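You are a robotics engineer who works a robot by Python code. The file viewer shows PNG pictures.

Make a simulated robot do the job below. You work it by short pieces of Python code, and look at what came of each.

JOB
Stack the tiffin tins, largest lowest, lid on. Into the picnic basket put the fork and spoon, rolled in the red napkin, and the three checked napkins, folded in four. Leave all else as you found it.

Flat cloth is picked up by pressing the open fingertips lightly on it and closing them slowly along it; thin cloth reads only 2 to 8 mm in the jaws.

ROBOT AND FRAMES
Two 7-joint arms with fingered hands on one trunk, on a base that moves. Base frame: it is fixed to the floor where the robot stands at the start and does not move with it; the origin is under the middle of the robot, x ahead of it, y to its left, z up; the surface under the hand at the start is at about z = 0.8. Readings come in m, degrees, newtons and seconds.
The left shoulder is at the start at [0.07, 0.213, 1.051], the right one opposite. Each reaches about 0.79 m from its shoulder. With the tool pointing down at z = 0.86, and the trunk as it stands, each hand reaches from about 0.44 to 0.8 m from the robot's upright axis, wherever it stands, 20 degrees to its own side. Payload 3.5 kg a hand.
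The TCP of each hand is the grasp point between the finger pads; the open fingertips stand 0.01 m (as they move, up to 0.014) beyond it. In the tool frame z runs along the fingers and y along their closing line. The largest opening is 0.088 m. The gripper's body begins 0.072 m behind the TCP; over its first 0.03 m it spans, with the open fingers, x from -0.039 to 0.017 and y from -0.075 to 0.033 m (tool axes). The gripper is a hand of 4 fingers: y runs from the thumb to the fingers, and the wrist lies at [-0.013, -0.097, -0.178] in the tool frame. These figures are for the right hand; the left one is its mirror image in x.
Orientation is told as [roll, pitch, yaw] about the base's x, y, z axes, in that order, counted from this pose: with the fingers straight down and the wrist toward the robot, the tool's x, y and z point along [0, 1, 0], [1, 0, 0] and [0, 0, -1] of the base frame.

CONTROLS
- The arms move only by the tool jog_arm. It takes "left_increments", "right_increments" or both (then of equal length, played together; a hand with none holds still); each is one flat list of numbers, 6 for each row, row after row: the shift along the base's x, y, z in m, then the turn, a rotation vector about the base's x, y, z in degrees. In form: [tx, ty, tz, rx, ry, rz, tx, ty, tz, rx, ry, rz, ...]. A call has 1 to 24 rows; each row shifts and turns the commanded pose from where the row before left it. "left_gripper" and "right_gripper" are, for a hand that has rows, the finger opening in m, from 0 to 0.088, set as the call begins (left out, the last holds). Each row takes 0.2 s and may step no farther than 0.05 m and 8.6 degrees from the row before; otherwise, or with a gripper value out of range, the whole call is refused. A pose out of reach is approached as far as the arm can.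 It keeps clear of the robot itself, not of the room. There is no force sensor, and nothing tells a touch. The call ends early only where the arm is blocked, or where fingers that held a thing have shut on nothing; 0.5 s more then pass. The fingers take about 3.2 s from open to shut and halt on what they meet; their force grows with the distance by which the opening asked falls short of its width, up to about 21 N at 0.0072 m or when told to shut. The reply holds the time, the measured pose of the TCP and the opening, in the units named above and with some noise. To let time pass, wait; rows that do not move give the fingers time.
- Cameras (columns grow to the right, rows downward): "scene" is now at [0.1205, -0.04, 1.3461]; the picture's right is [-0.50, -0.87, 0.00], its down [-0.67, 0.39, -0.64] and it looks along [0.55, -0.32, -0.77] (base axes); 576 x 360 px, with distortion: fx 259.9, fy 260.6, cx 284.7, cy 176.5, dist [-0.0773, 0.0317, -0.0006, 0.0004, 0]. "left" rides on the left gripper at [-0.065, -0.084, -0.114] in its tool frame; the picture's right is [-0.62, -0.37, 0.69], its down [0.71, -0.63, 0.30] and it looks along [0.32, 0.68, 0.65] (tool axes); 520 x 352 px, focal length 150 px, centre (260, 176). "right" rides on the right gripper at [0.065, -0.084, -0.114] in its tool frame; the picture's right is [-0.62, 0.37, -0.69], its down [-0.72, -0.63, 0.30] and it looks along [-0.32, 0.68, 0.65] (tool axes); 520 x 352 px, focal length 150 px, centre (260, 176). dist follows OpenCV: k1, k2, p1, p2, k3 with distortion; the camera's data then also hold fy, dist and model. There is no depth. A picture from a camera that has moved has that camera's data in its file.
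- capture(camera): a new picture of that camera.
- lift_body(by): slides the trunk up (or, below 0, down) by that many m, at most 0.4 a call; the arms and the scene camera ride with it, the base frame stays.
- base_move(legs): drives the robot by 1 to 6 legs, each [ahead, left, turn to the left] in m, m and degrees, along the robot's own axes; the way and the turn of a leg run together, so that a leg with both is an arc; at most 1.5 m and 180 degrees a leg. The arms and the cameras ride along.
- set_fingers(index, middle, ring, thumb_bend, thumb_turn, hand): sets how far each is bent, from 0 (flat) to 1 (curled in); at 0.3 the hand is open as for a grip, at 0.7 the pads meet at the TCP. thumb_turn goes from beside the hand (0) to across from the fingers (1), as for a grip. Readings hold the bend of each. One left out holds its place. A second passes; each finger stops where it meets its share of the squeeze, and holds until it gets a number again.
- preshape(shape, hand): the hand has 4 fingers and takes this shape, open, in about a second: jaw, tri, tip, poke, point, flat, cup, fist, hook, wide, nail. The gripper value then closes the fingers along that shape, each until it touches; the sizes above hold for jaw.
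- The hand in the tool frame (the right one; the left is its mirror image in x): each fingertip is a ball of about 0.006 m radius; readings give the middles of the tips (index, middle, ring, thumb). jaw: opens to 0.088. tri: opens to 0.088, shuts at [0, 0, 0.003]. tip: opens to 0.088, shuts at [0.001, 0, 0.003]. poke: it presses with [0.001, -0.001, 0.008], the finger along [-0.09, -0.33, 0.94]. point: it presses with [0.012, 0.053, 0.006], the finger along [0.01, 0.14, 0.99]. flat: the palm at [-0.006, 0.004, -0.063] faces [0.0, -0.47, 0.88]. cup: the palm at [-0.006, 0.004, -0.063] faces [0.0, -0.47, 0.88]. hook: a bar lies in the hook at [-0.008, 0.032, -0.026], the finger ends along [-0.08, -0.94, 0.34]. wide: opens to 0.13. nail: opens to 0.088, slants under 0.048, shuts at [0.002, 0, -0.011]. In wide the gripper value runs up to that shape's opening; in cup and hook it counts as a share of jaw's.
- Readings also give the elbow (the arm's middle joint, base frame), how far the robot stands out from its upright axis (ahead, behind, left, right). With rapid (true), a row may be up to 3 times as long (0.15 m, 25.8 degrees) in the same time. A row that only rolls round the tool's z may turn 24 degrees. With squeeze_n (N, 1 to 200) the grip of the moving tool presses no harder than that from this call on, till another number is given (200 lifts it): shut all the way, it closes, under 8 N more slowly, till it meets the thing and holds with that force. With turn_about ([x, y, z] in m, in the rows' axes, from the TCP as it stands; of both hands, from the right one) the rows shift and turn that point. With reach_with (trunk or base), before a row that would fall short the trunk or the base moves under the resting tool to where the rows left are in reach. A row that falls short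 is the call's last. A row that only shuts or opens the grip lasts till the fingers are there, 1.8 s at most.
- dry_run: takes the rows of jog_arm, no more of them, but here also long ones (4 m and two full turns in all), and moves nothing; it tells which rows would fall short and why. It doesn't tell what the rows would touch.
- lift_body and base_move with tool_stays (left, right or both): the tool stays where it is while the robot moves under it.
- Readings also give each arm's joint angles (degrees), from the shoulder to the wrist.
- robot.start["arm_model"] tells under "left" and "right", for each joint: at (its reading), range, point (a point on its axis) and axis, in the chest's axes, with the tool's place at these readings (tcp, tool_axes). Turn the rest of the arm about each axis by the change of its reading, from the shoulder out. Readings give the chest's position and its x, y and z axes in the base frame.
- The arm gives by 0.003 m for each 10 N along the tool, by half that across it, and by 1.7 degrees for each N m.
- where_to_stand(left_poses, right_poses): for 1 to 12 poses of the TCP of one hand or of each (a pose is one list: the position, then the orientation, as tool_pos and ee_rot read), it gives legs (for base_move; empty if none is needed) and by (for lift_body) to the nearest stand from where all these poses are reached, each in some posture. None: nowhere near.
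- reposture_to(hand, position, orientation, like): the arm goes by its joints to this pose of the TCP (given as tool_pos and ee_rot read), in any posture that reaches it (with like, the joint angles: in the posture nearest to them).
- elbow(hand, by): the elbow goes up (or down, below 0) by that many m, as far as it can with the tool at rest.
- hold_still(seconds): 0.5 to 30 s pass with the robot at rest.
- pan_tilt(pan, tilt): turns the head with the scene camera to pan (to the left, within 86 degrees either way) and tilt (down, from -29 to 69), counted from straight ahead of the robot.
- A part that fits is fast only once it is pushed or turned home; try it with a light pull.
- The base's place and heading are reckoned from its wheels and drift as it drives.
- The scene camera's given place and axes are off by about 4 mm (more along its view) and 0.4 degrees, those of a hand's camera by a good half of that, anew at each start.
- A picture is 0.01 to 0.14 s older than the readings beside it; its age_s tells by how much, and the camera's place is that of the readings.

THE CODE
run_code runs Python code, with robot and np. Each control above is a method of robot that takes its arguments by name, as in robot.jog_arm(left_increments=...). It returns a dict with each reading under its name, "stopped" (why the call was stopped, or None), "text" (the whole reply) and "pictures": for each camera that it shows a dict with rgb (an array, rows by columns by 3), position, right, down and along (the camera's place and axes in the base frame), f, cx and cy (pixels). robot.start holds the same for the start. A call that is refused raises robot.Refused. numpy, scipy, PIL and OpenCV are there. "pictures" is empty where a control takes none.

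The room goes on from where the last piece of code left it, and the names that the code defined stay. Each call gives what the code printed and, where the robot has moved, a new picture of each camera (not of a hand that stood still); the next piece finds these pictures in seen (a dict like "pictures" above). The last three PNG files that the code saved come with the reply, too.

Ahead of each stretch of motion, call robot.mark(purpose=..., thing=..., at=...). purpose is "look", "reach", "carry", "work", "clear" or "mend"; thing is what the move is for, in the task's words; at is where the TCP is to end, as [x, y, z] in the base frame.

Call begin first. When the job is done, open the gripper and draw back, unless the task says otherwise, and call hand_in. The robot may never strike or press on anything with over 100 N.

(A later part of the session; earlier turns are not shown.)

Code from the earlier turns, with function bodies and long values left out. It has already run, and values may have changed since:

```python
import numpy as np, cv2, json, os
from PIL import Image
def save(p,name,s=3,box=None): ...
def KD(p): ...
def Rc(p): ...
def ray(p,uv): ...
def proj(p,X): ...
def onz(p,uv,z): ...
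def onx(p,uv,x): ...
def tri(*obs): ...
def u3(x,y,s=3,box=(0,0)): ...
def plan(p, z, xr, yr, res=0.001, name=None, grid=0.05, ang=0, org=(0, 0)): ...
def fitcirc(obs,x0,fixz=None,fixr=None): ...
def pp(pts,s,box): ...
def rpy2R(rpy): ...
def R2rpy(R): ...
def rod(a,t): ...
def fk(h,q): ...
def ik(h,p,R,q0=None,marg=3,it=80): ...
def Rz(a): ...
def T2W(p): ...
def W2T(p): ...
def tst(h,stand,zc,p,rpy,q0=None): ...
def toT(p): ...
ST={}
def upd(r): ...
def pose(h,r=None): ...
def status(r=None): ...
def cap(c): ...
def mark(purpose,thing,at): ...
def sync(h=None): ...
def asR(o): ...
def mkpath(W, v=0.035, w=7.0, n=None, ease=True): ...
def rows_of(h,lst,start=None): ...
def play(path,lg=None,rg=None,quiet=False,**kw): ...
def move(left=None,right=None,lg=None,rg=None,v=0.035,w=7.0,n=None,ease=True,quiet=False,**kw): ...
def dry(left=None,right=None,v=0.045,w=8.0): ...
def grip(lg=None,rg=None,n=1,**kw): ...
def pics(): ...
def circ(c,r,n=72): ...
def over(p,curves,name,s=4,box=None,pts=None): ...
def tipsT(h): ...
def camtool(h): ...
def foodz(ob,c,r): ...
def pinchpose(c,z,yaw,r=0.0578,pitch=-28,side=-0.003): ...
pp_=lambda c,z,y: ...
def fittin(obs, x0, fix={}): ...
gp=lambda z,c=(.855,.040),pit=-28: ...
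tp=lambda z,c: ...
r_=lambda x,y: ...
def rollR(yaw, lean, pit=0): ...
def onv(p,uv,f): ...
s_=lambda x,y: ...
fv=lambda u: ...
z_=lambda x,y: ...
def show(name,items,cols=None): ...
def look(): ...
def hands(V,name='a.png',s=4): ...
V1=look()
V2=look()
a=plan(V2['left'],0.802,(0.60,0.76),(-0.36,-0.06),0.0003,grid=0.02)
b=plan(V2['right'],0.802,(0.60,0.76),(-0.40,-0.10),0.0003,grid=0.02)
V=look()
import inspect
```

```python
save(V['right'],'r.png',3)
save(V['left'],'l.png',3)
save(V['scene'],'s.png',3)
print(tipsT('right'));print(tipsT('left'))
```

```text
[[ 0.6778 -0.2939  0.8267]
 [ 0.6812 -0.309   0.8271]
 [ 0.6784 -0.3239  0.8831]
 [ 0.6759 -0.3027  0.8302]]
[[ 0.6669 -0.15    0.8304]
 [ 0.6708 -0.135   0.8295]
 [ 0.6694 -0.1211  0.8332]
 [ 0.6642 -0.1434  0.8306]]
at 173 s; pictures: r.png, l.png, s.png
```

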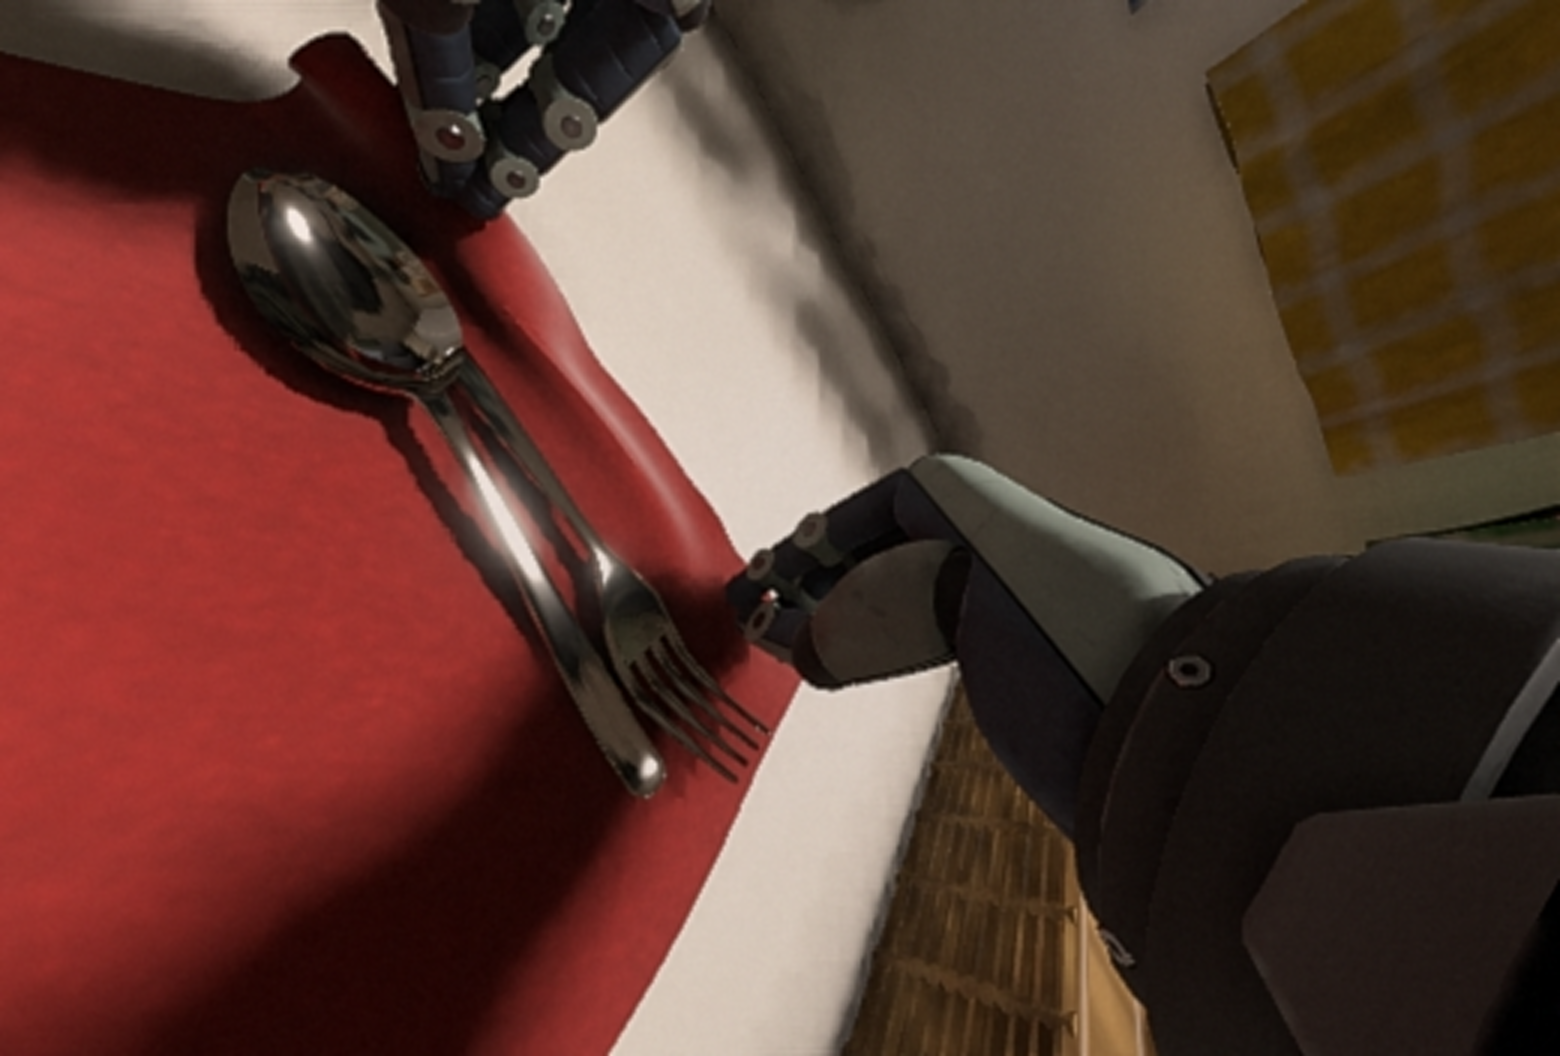

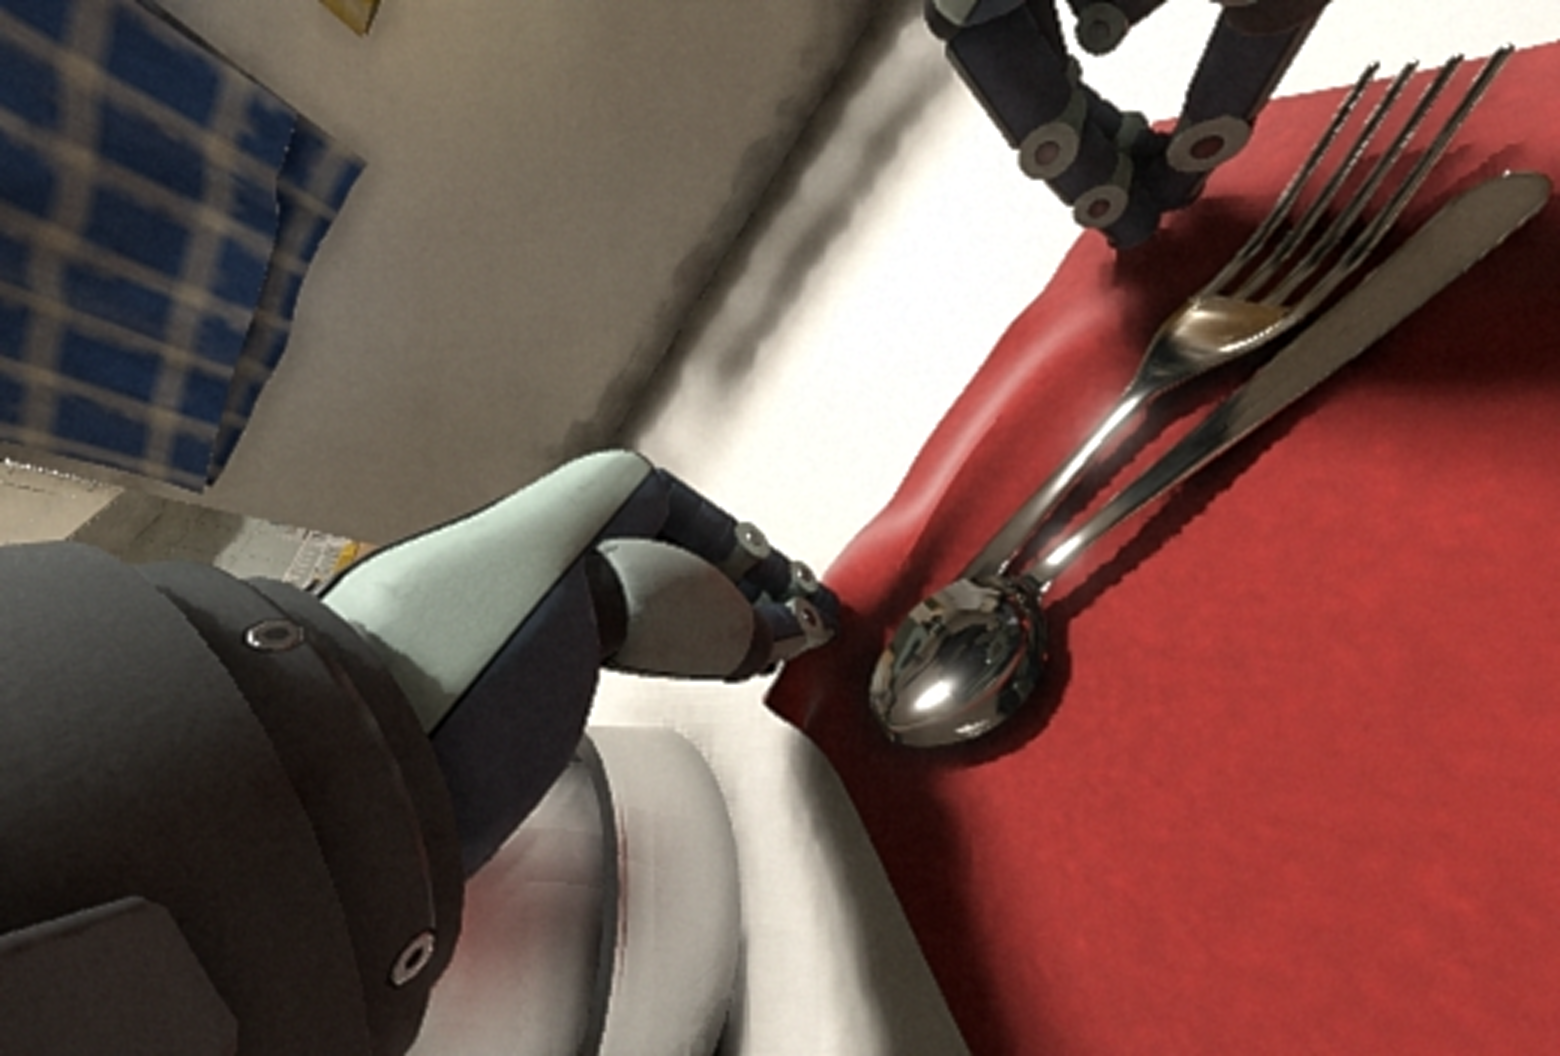

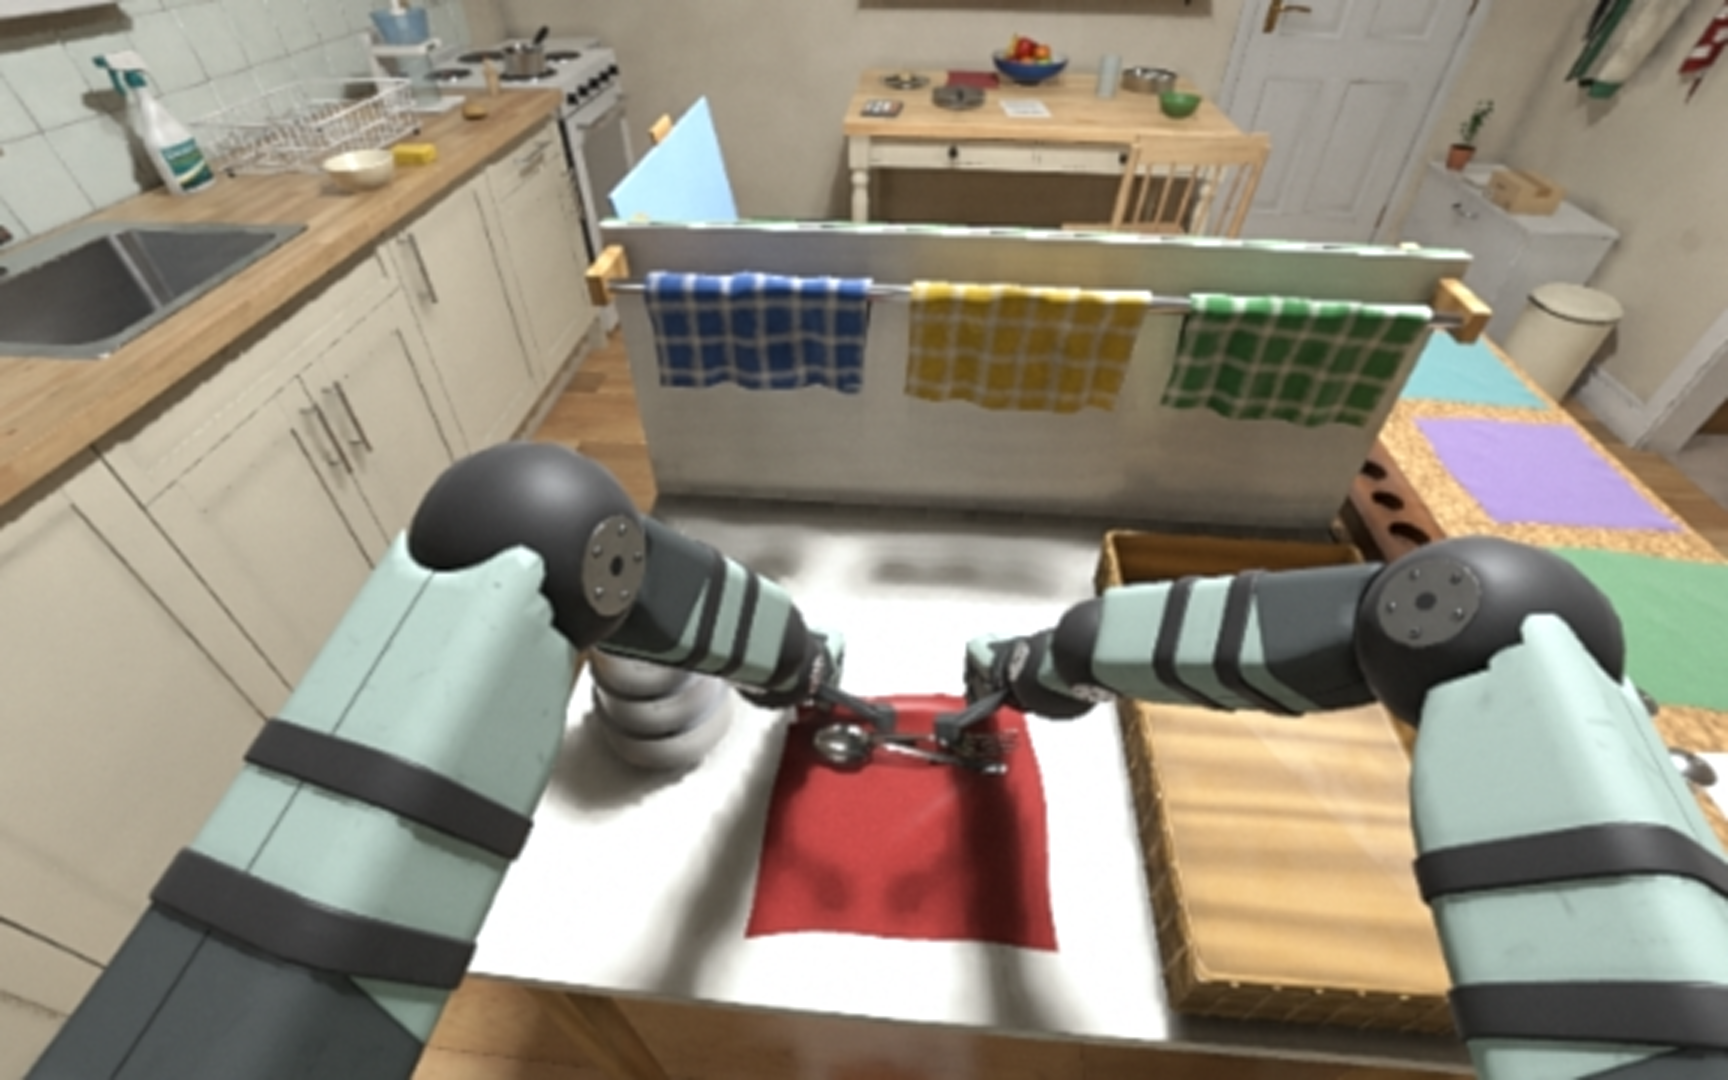

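```python
a=plan(V['left'],0.802,(0.58,0.76),(-0.40,-0.08),0.00025,None,0.02)
b=plan(V['right'],0.802,(0.58,0.76),(-0.40,-0.08),0.00025,None,0.02)
Image.fromarray(np.vstack([a,b])).save('p1.png')
```

```text
at 173 s; pictures: p1.png
```

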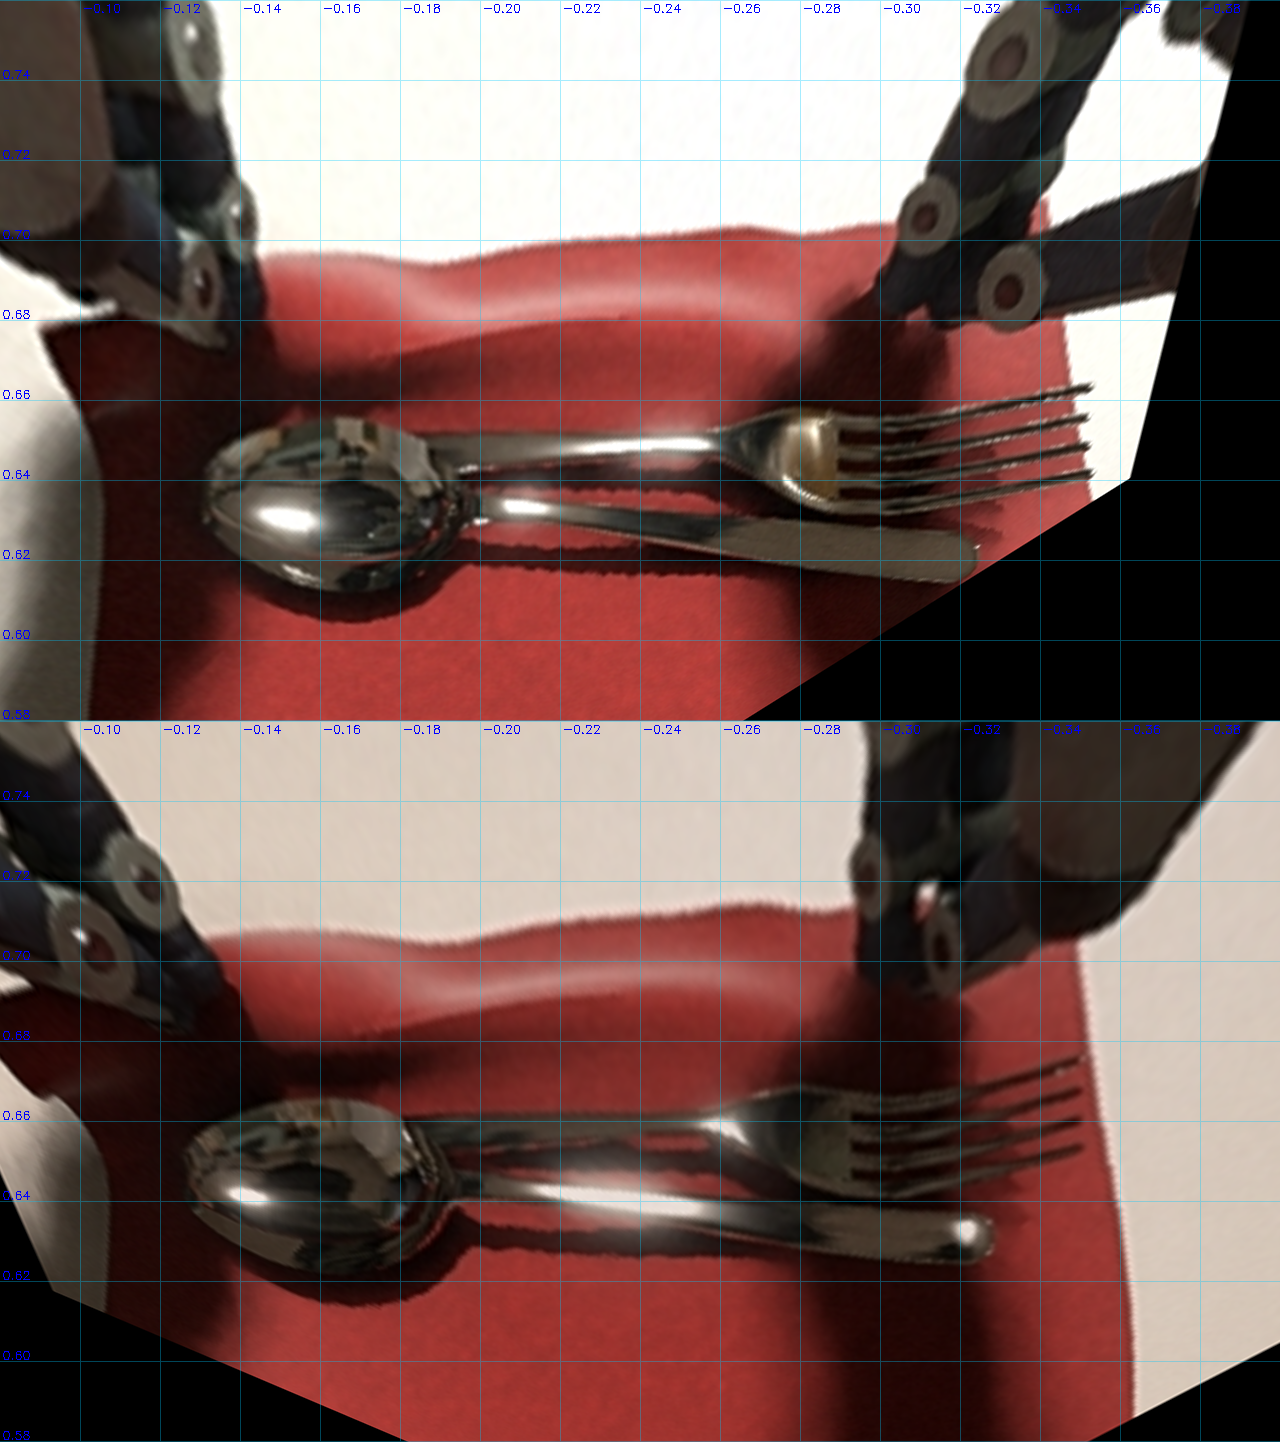

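```python
mark('reach','red napkin',[0.690,-0.272,0.811])
move(left=[([0.668,-0.144,0.833],[0,0,-11])],right=[([0.690,-0.272,0.826],[0,-0.5,17])],rg=0.028,n=5)
print(tipsT('right'))
V=look()
a=plan(V['left'],0.802,(0.58,0.76),(-0.40,-0.08),0.00025,None,0.02)
b=plan(V['right'],0.802,(0.58,0.76),(-0.40,-0.08),0.00025,None,0.02)
Image.fromarray(np.vstack([a,b])).save('p1.png')
save(V['left'],'l.png',5,(260,0,520,200))
```

```text
left rows 5 at [ 0.668  -0.1442  0.8329] [  0.1   0.1 -11. ] w 0.0 err [-0.  -0.2 -0.1] 0.1 t 174.4
right rows 5 at [ 0.6896 -0.2714  0.8257] [ 0.2 -0.6 16.9] w 0.0294 err [-0.4  0.6 -0.3] 0.2 t 174.4
[[ 0.7067 -0.2592  0.8233]
 [ 0.7104 -0.2725  0.8214]
 [ 0.6893 -0.2931  0.8725]
 [ 0.6692 -0.2778  0.8234]]
at 174 s; pictures: scene, right, left, p1.png, l.png
```

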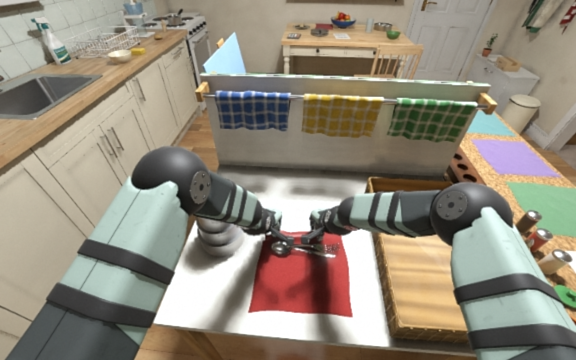

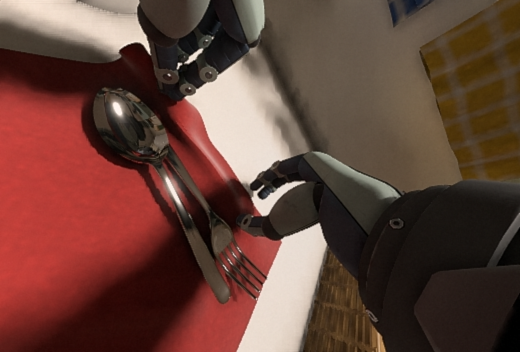

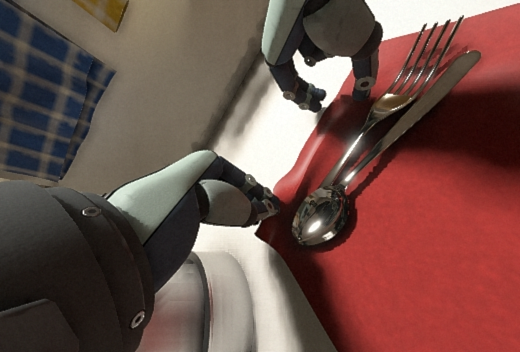

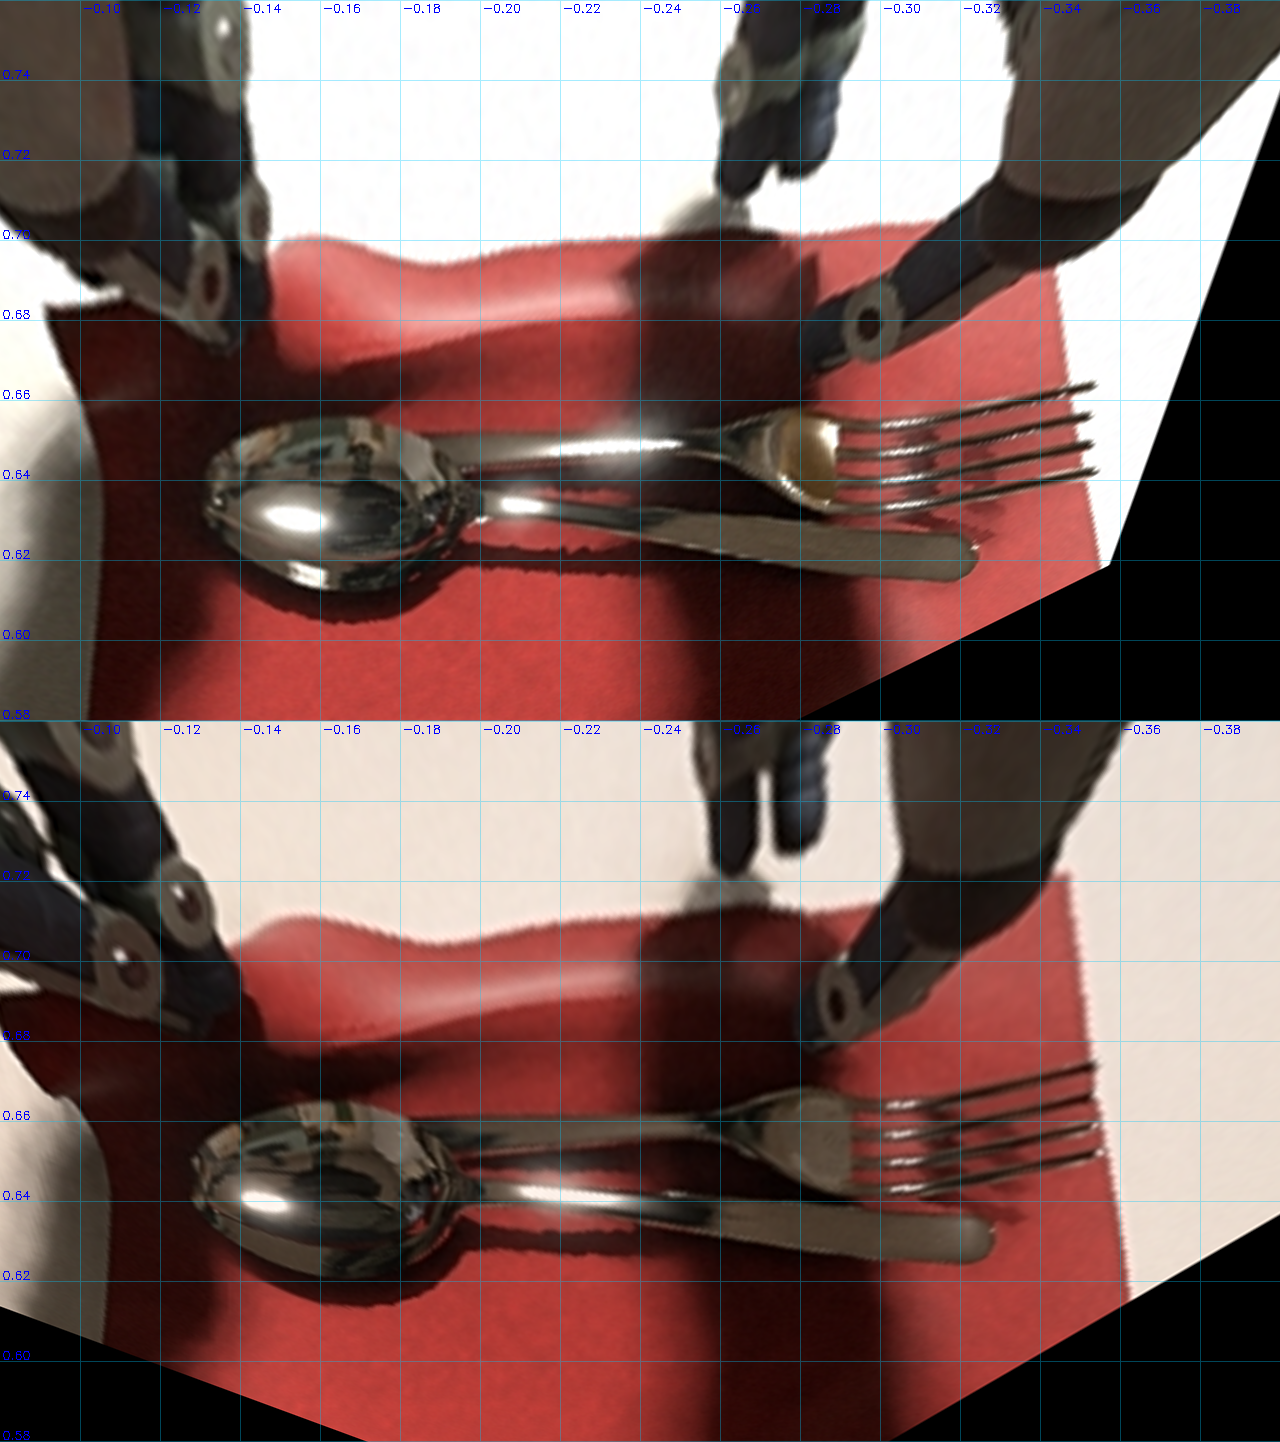

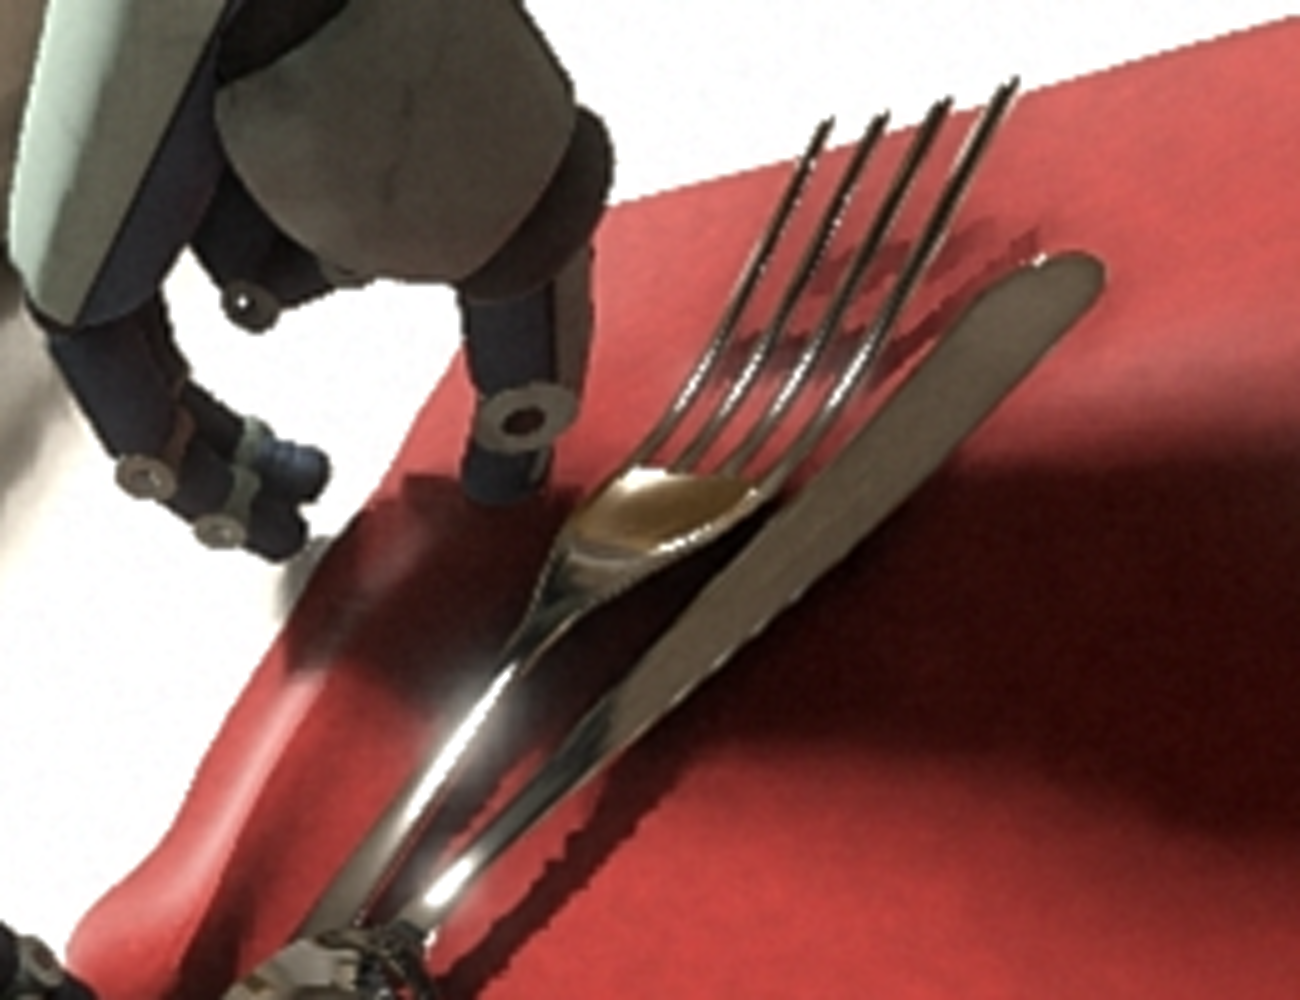

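```python
mark('reach','red napkin',[0.692,-0.270,0.810])
move(right=[([0.6925,-0.270,0.817],[0,-2,17]),([0.6925,-0.270,0.8095],[0,-2,17])],n=3)
print(tipsT('right'))
V=look()
show('a.png',[(V['left'],(280,20,460,160),5),(V['right'],(180,140,360,280),5)])
```

```text
right rows 3 at [ 0.6922 -0.2694  0.8129] [ 0.  -1.9 16.9] w 0.0283 err [-0.3  0.6  3.4] 0.1 t 175.5
[[ 0.7094 -0.2572  0.811 ]
 [ 0.7132 -0.2705  0.8091]
 [ 0.6909 -0.2912  0.8596]
 [ 0.672  -0.2769  0.8101]]
at 175 s; pictures: scene, right, a.png
```

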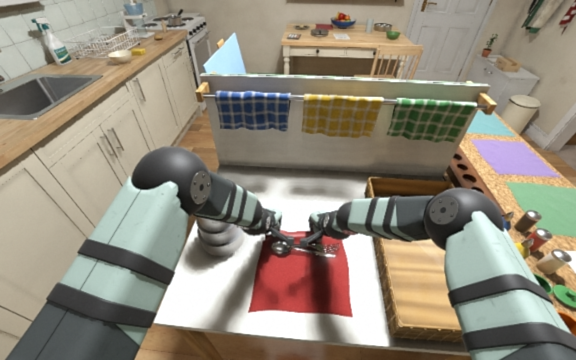

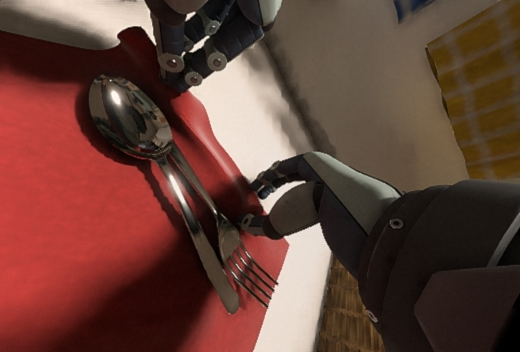

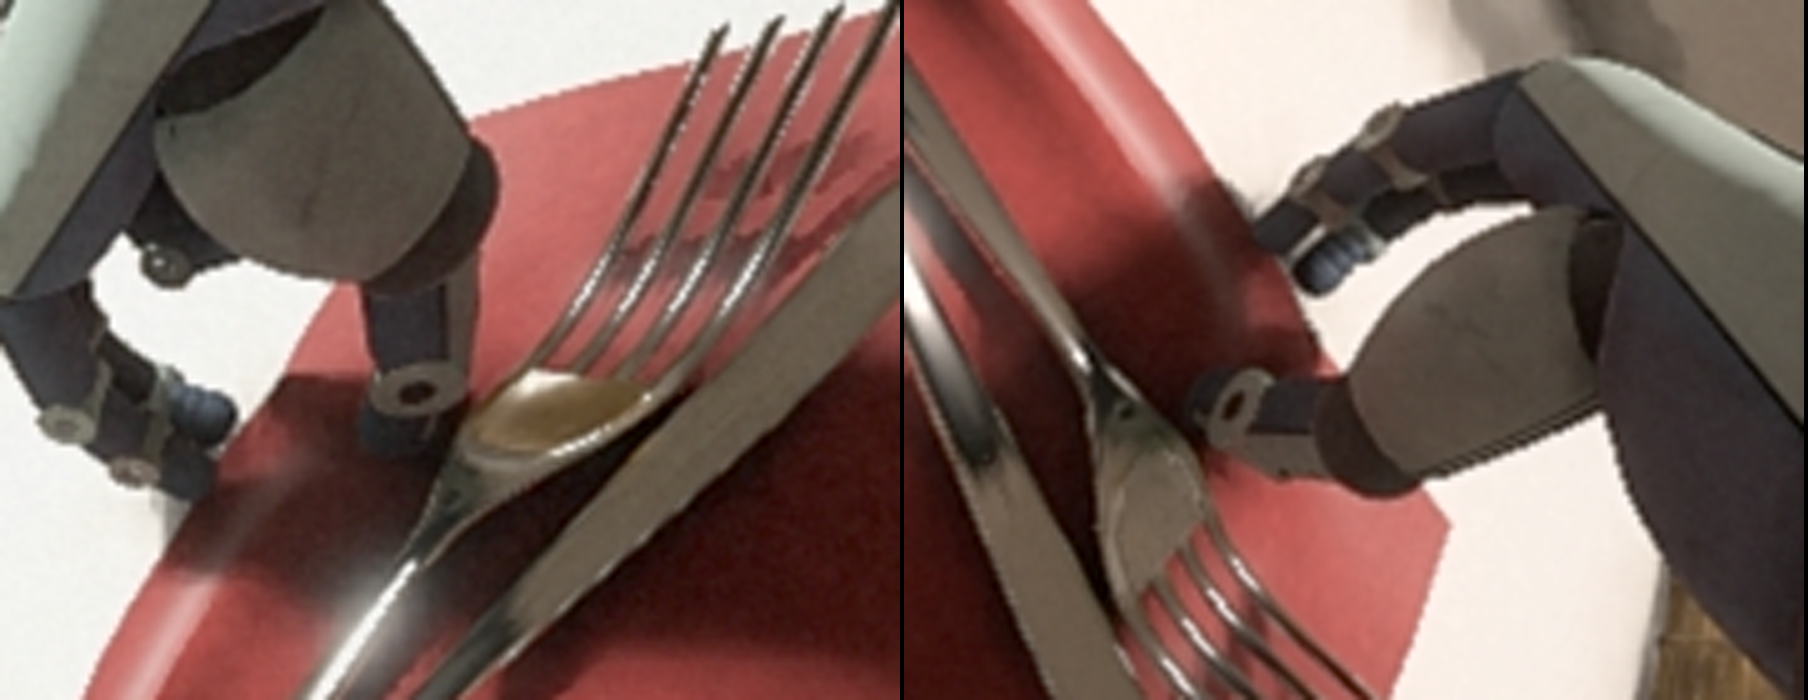

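```python
mark('work','red napkin',[0.689,-0.271,0.812])
move(right=[([0.6925,-0.270,0.8118],[0,-1.2,17])],n=1)
move(right=[([0.6885,-0.2712,0.8120],[0,-1.0,17])],rg=0.0,n=7,squeeze_n=10,ease=False)
print(tipsT('right'))
V=look()
show('a.png',[(V['left'],(280,20,460,160),5),(V['right'],(180,140,360,280),5)])
```

```text
right rows 1 at [ 0.6924 -0.2696  0.8132] [ 0.1 -1.4 16.9] w 0.0266 err [-0.1  0.4  1.4] 0.2 t 175.9
right rows 7 at [ 0.6898 -0.2699  0.8138] [ 0.3 -1.4 16.9] w 0.0 err [1.3 1.3 1.8] 0.5 t 178.9
[[ 0.6904 -0.2627  0.8098]
 [ 0.6941 -0.273   0.809 ]
 [ 0.6905 -0.2914  0.8683]
 [ 0.6846 -0.2719  0.8097]]
at 179 s; pictures: scene, right, a.png
```

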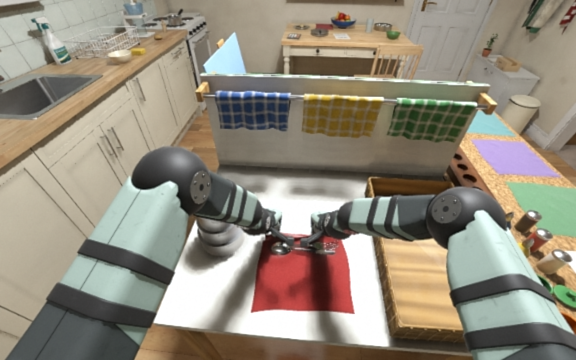

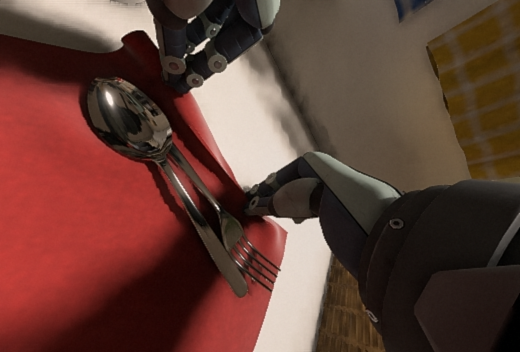

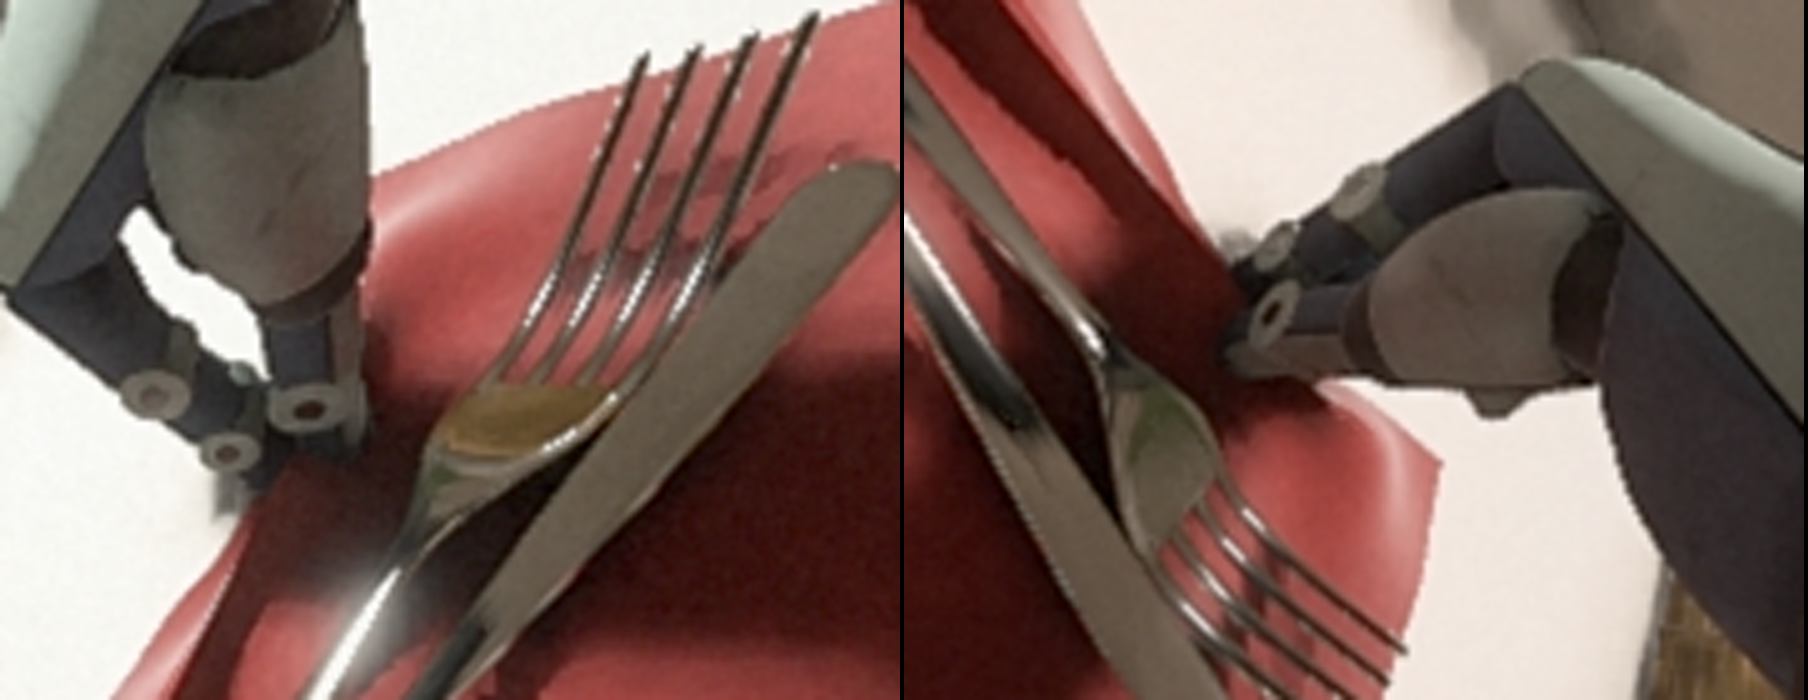

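```python
mark('work','red napkin',[0.682,-0.272,0.835])
move(right=[([0.683,-0.273,0.834],[0,-1.0,17])],n=3)
print(tipsT('right'))
V=look()
show('a.png',[(V['left'],(260,0,520,260),3.5),(V['right'],(60,40,320,320),3.25)])
```

```text
right rows 3 at [ 0.6821 -0.2725  0.8338] [ 0.3 -1.2 16.9] w 0.0 err [-0.9  0.5 -0.2] 0.4 t 179.9
[[ 0.6828 -0.2653  0.8298]
 [ 0.6864 -0.2756  0.8289]
 [ 0.6831 -0.294   0.8883]
 [ 0.6769 -0.2745  0.8297]]
at 180 s; pictures: scene, right, a.png
```

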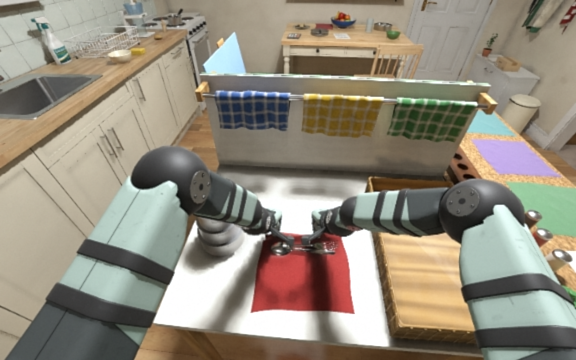

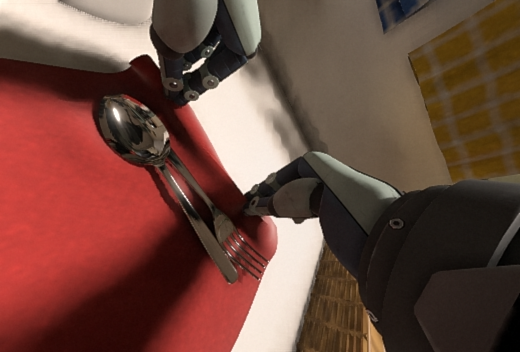

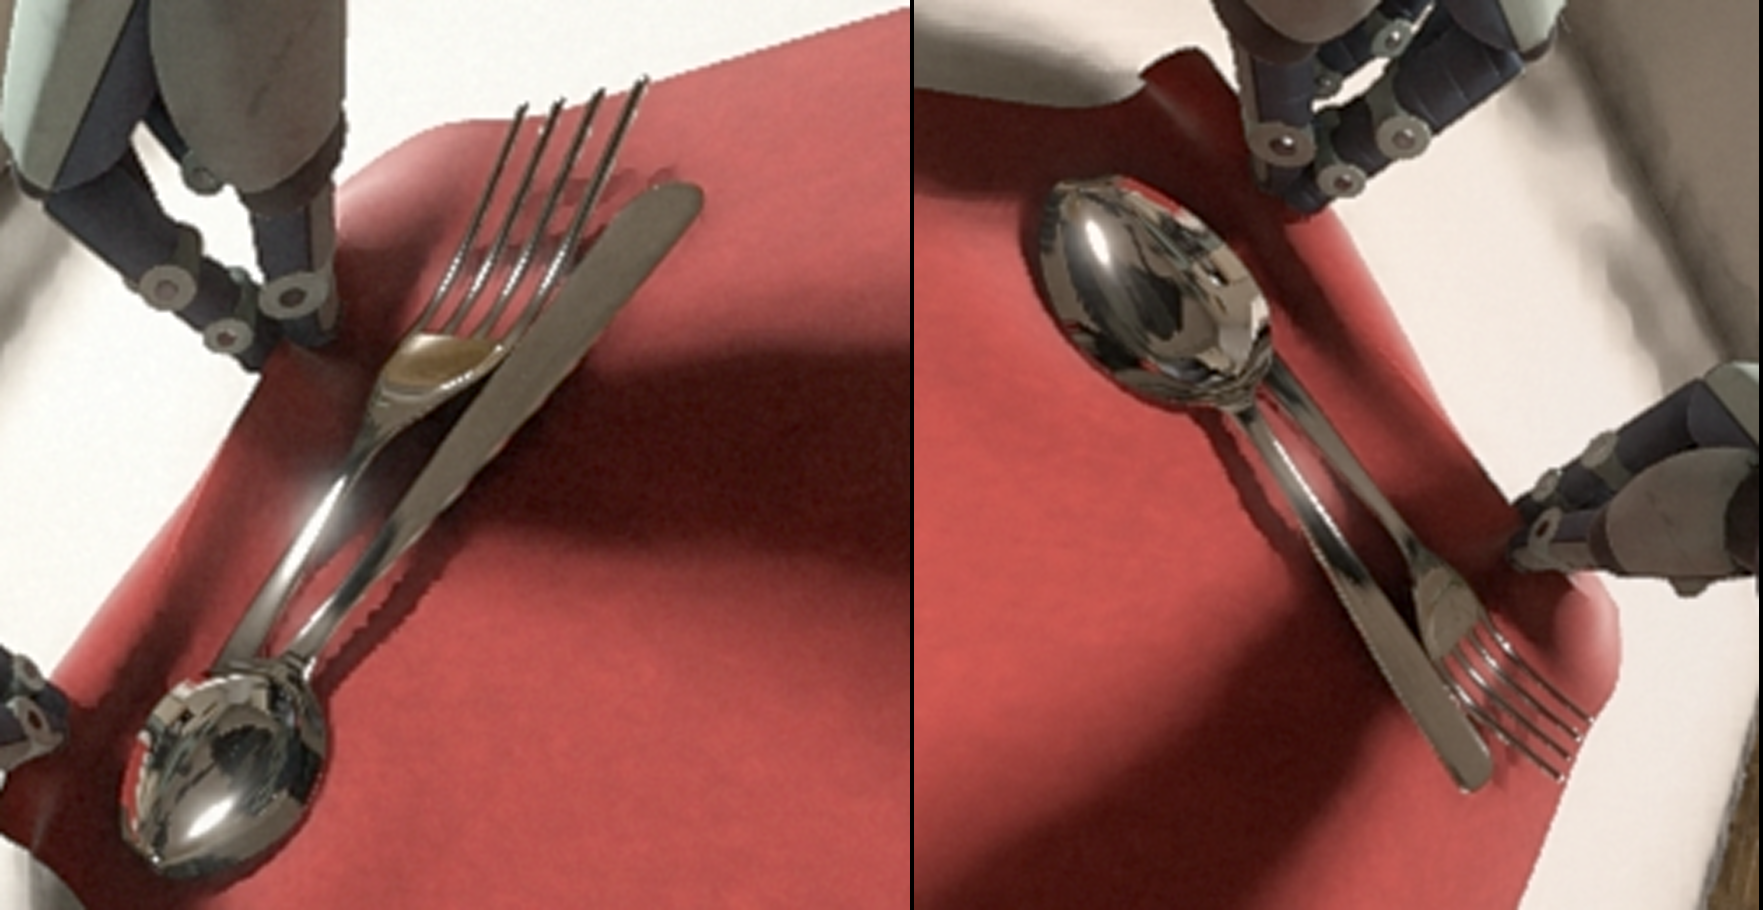

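```python
mark('work','red napkin',[0.645,-0.21,0.862])
move(left=[([0.655,-0.144,0.850],None),([0.638,-0.144,0.862],None)],right=[([0.667,-0.273,0.851],None),([0.648,-0.273,0.863],None)],n=6)
V=look()
show('a.png',[(V['left'],(240,0,520,300),3),(V['right'],(40,40,320,340),3)])
plan(V['scene'],0.802,(0.42,0.76),(-0.42,-0.04),0.0005,'p1.png',0.05)
```

```text
left rows 6 at [ 0.6386 -0.1446  0.8619] [  0.    0.1 -10.8] w 0.0 err [ 0.6 -0.6 -0.1] 0.2 t 181.6
right rows 6 at [ 0.6478 -0.2729  0.8627] [ 0.3 -1.1 16.8] w 0.0 err [-0.2  0.1 -0.3] 0.4 t 181.6
at 182 s; pictures: scene, right, left, a.png, p1.png
```

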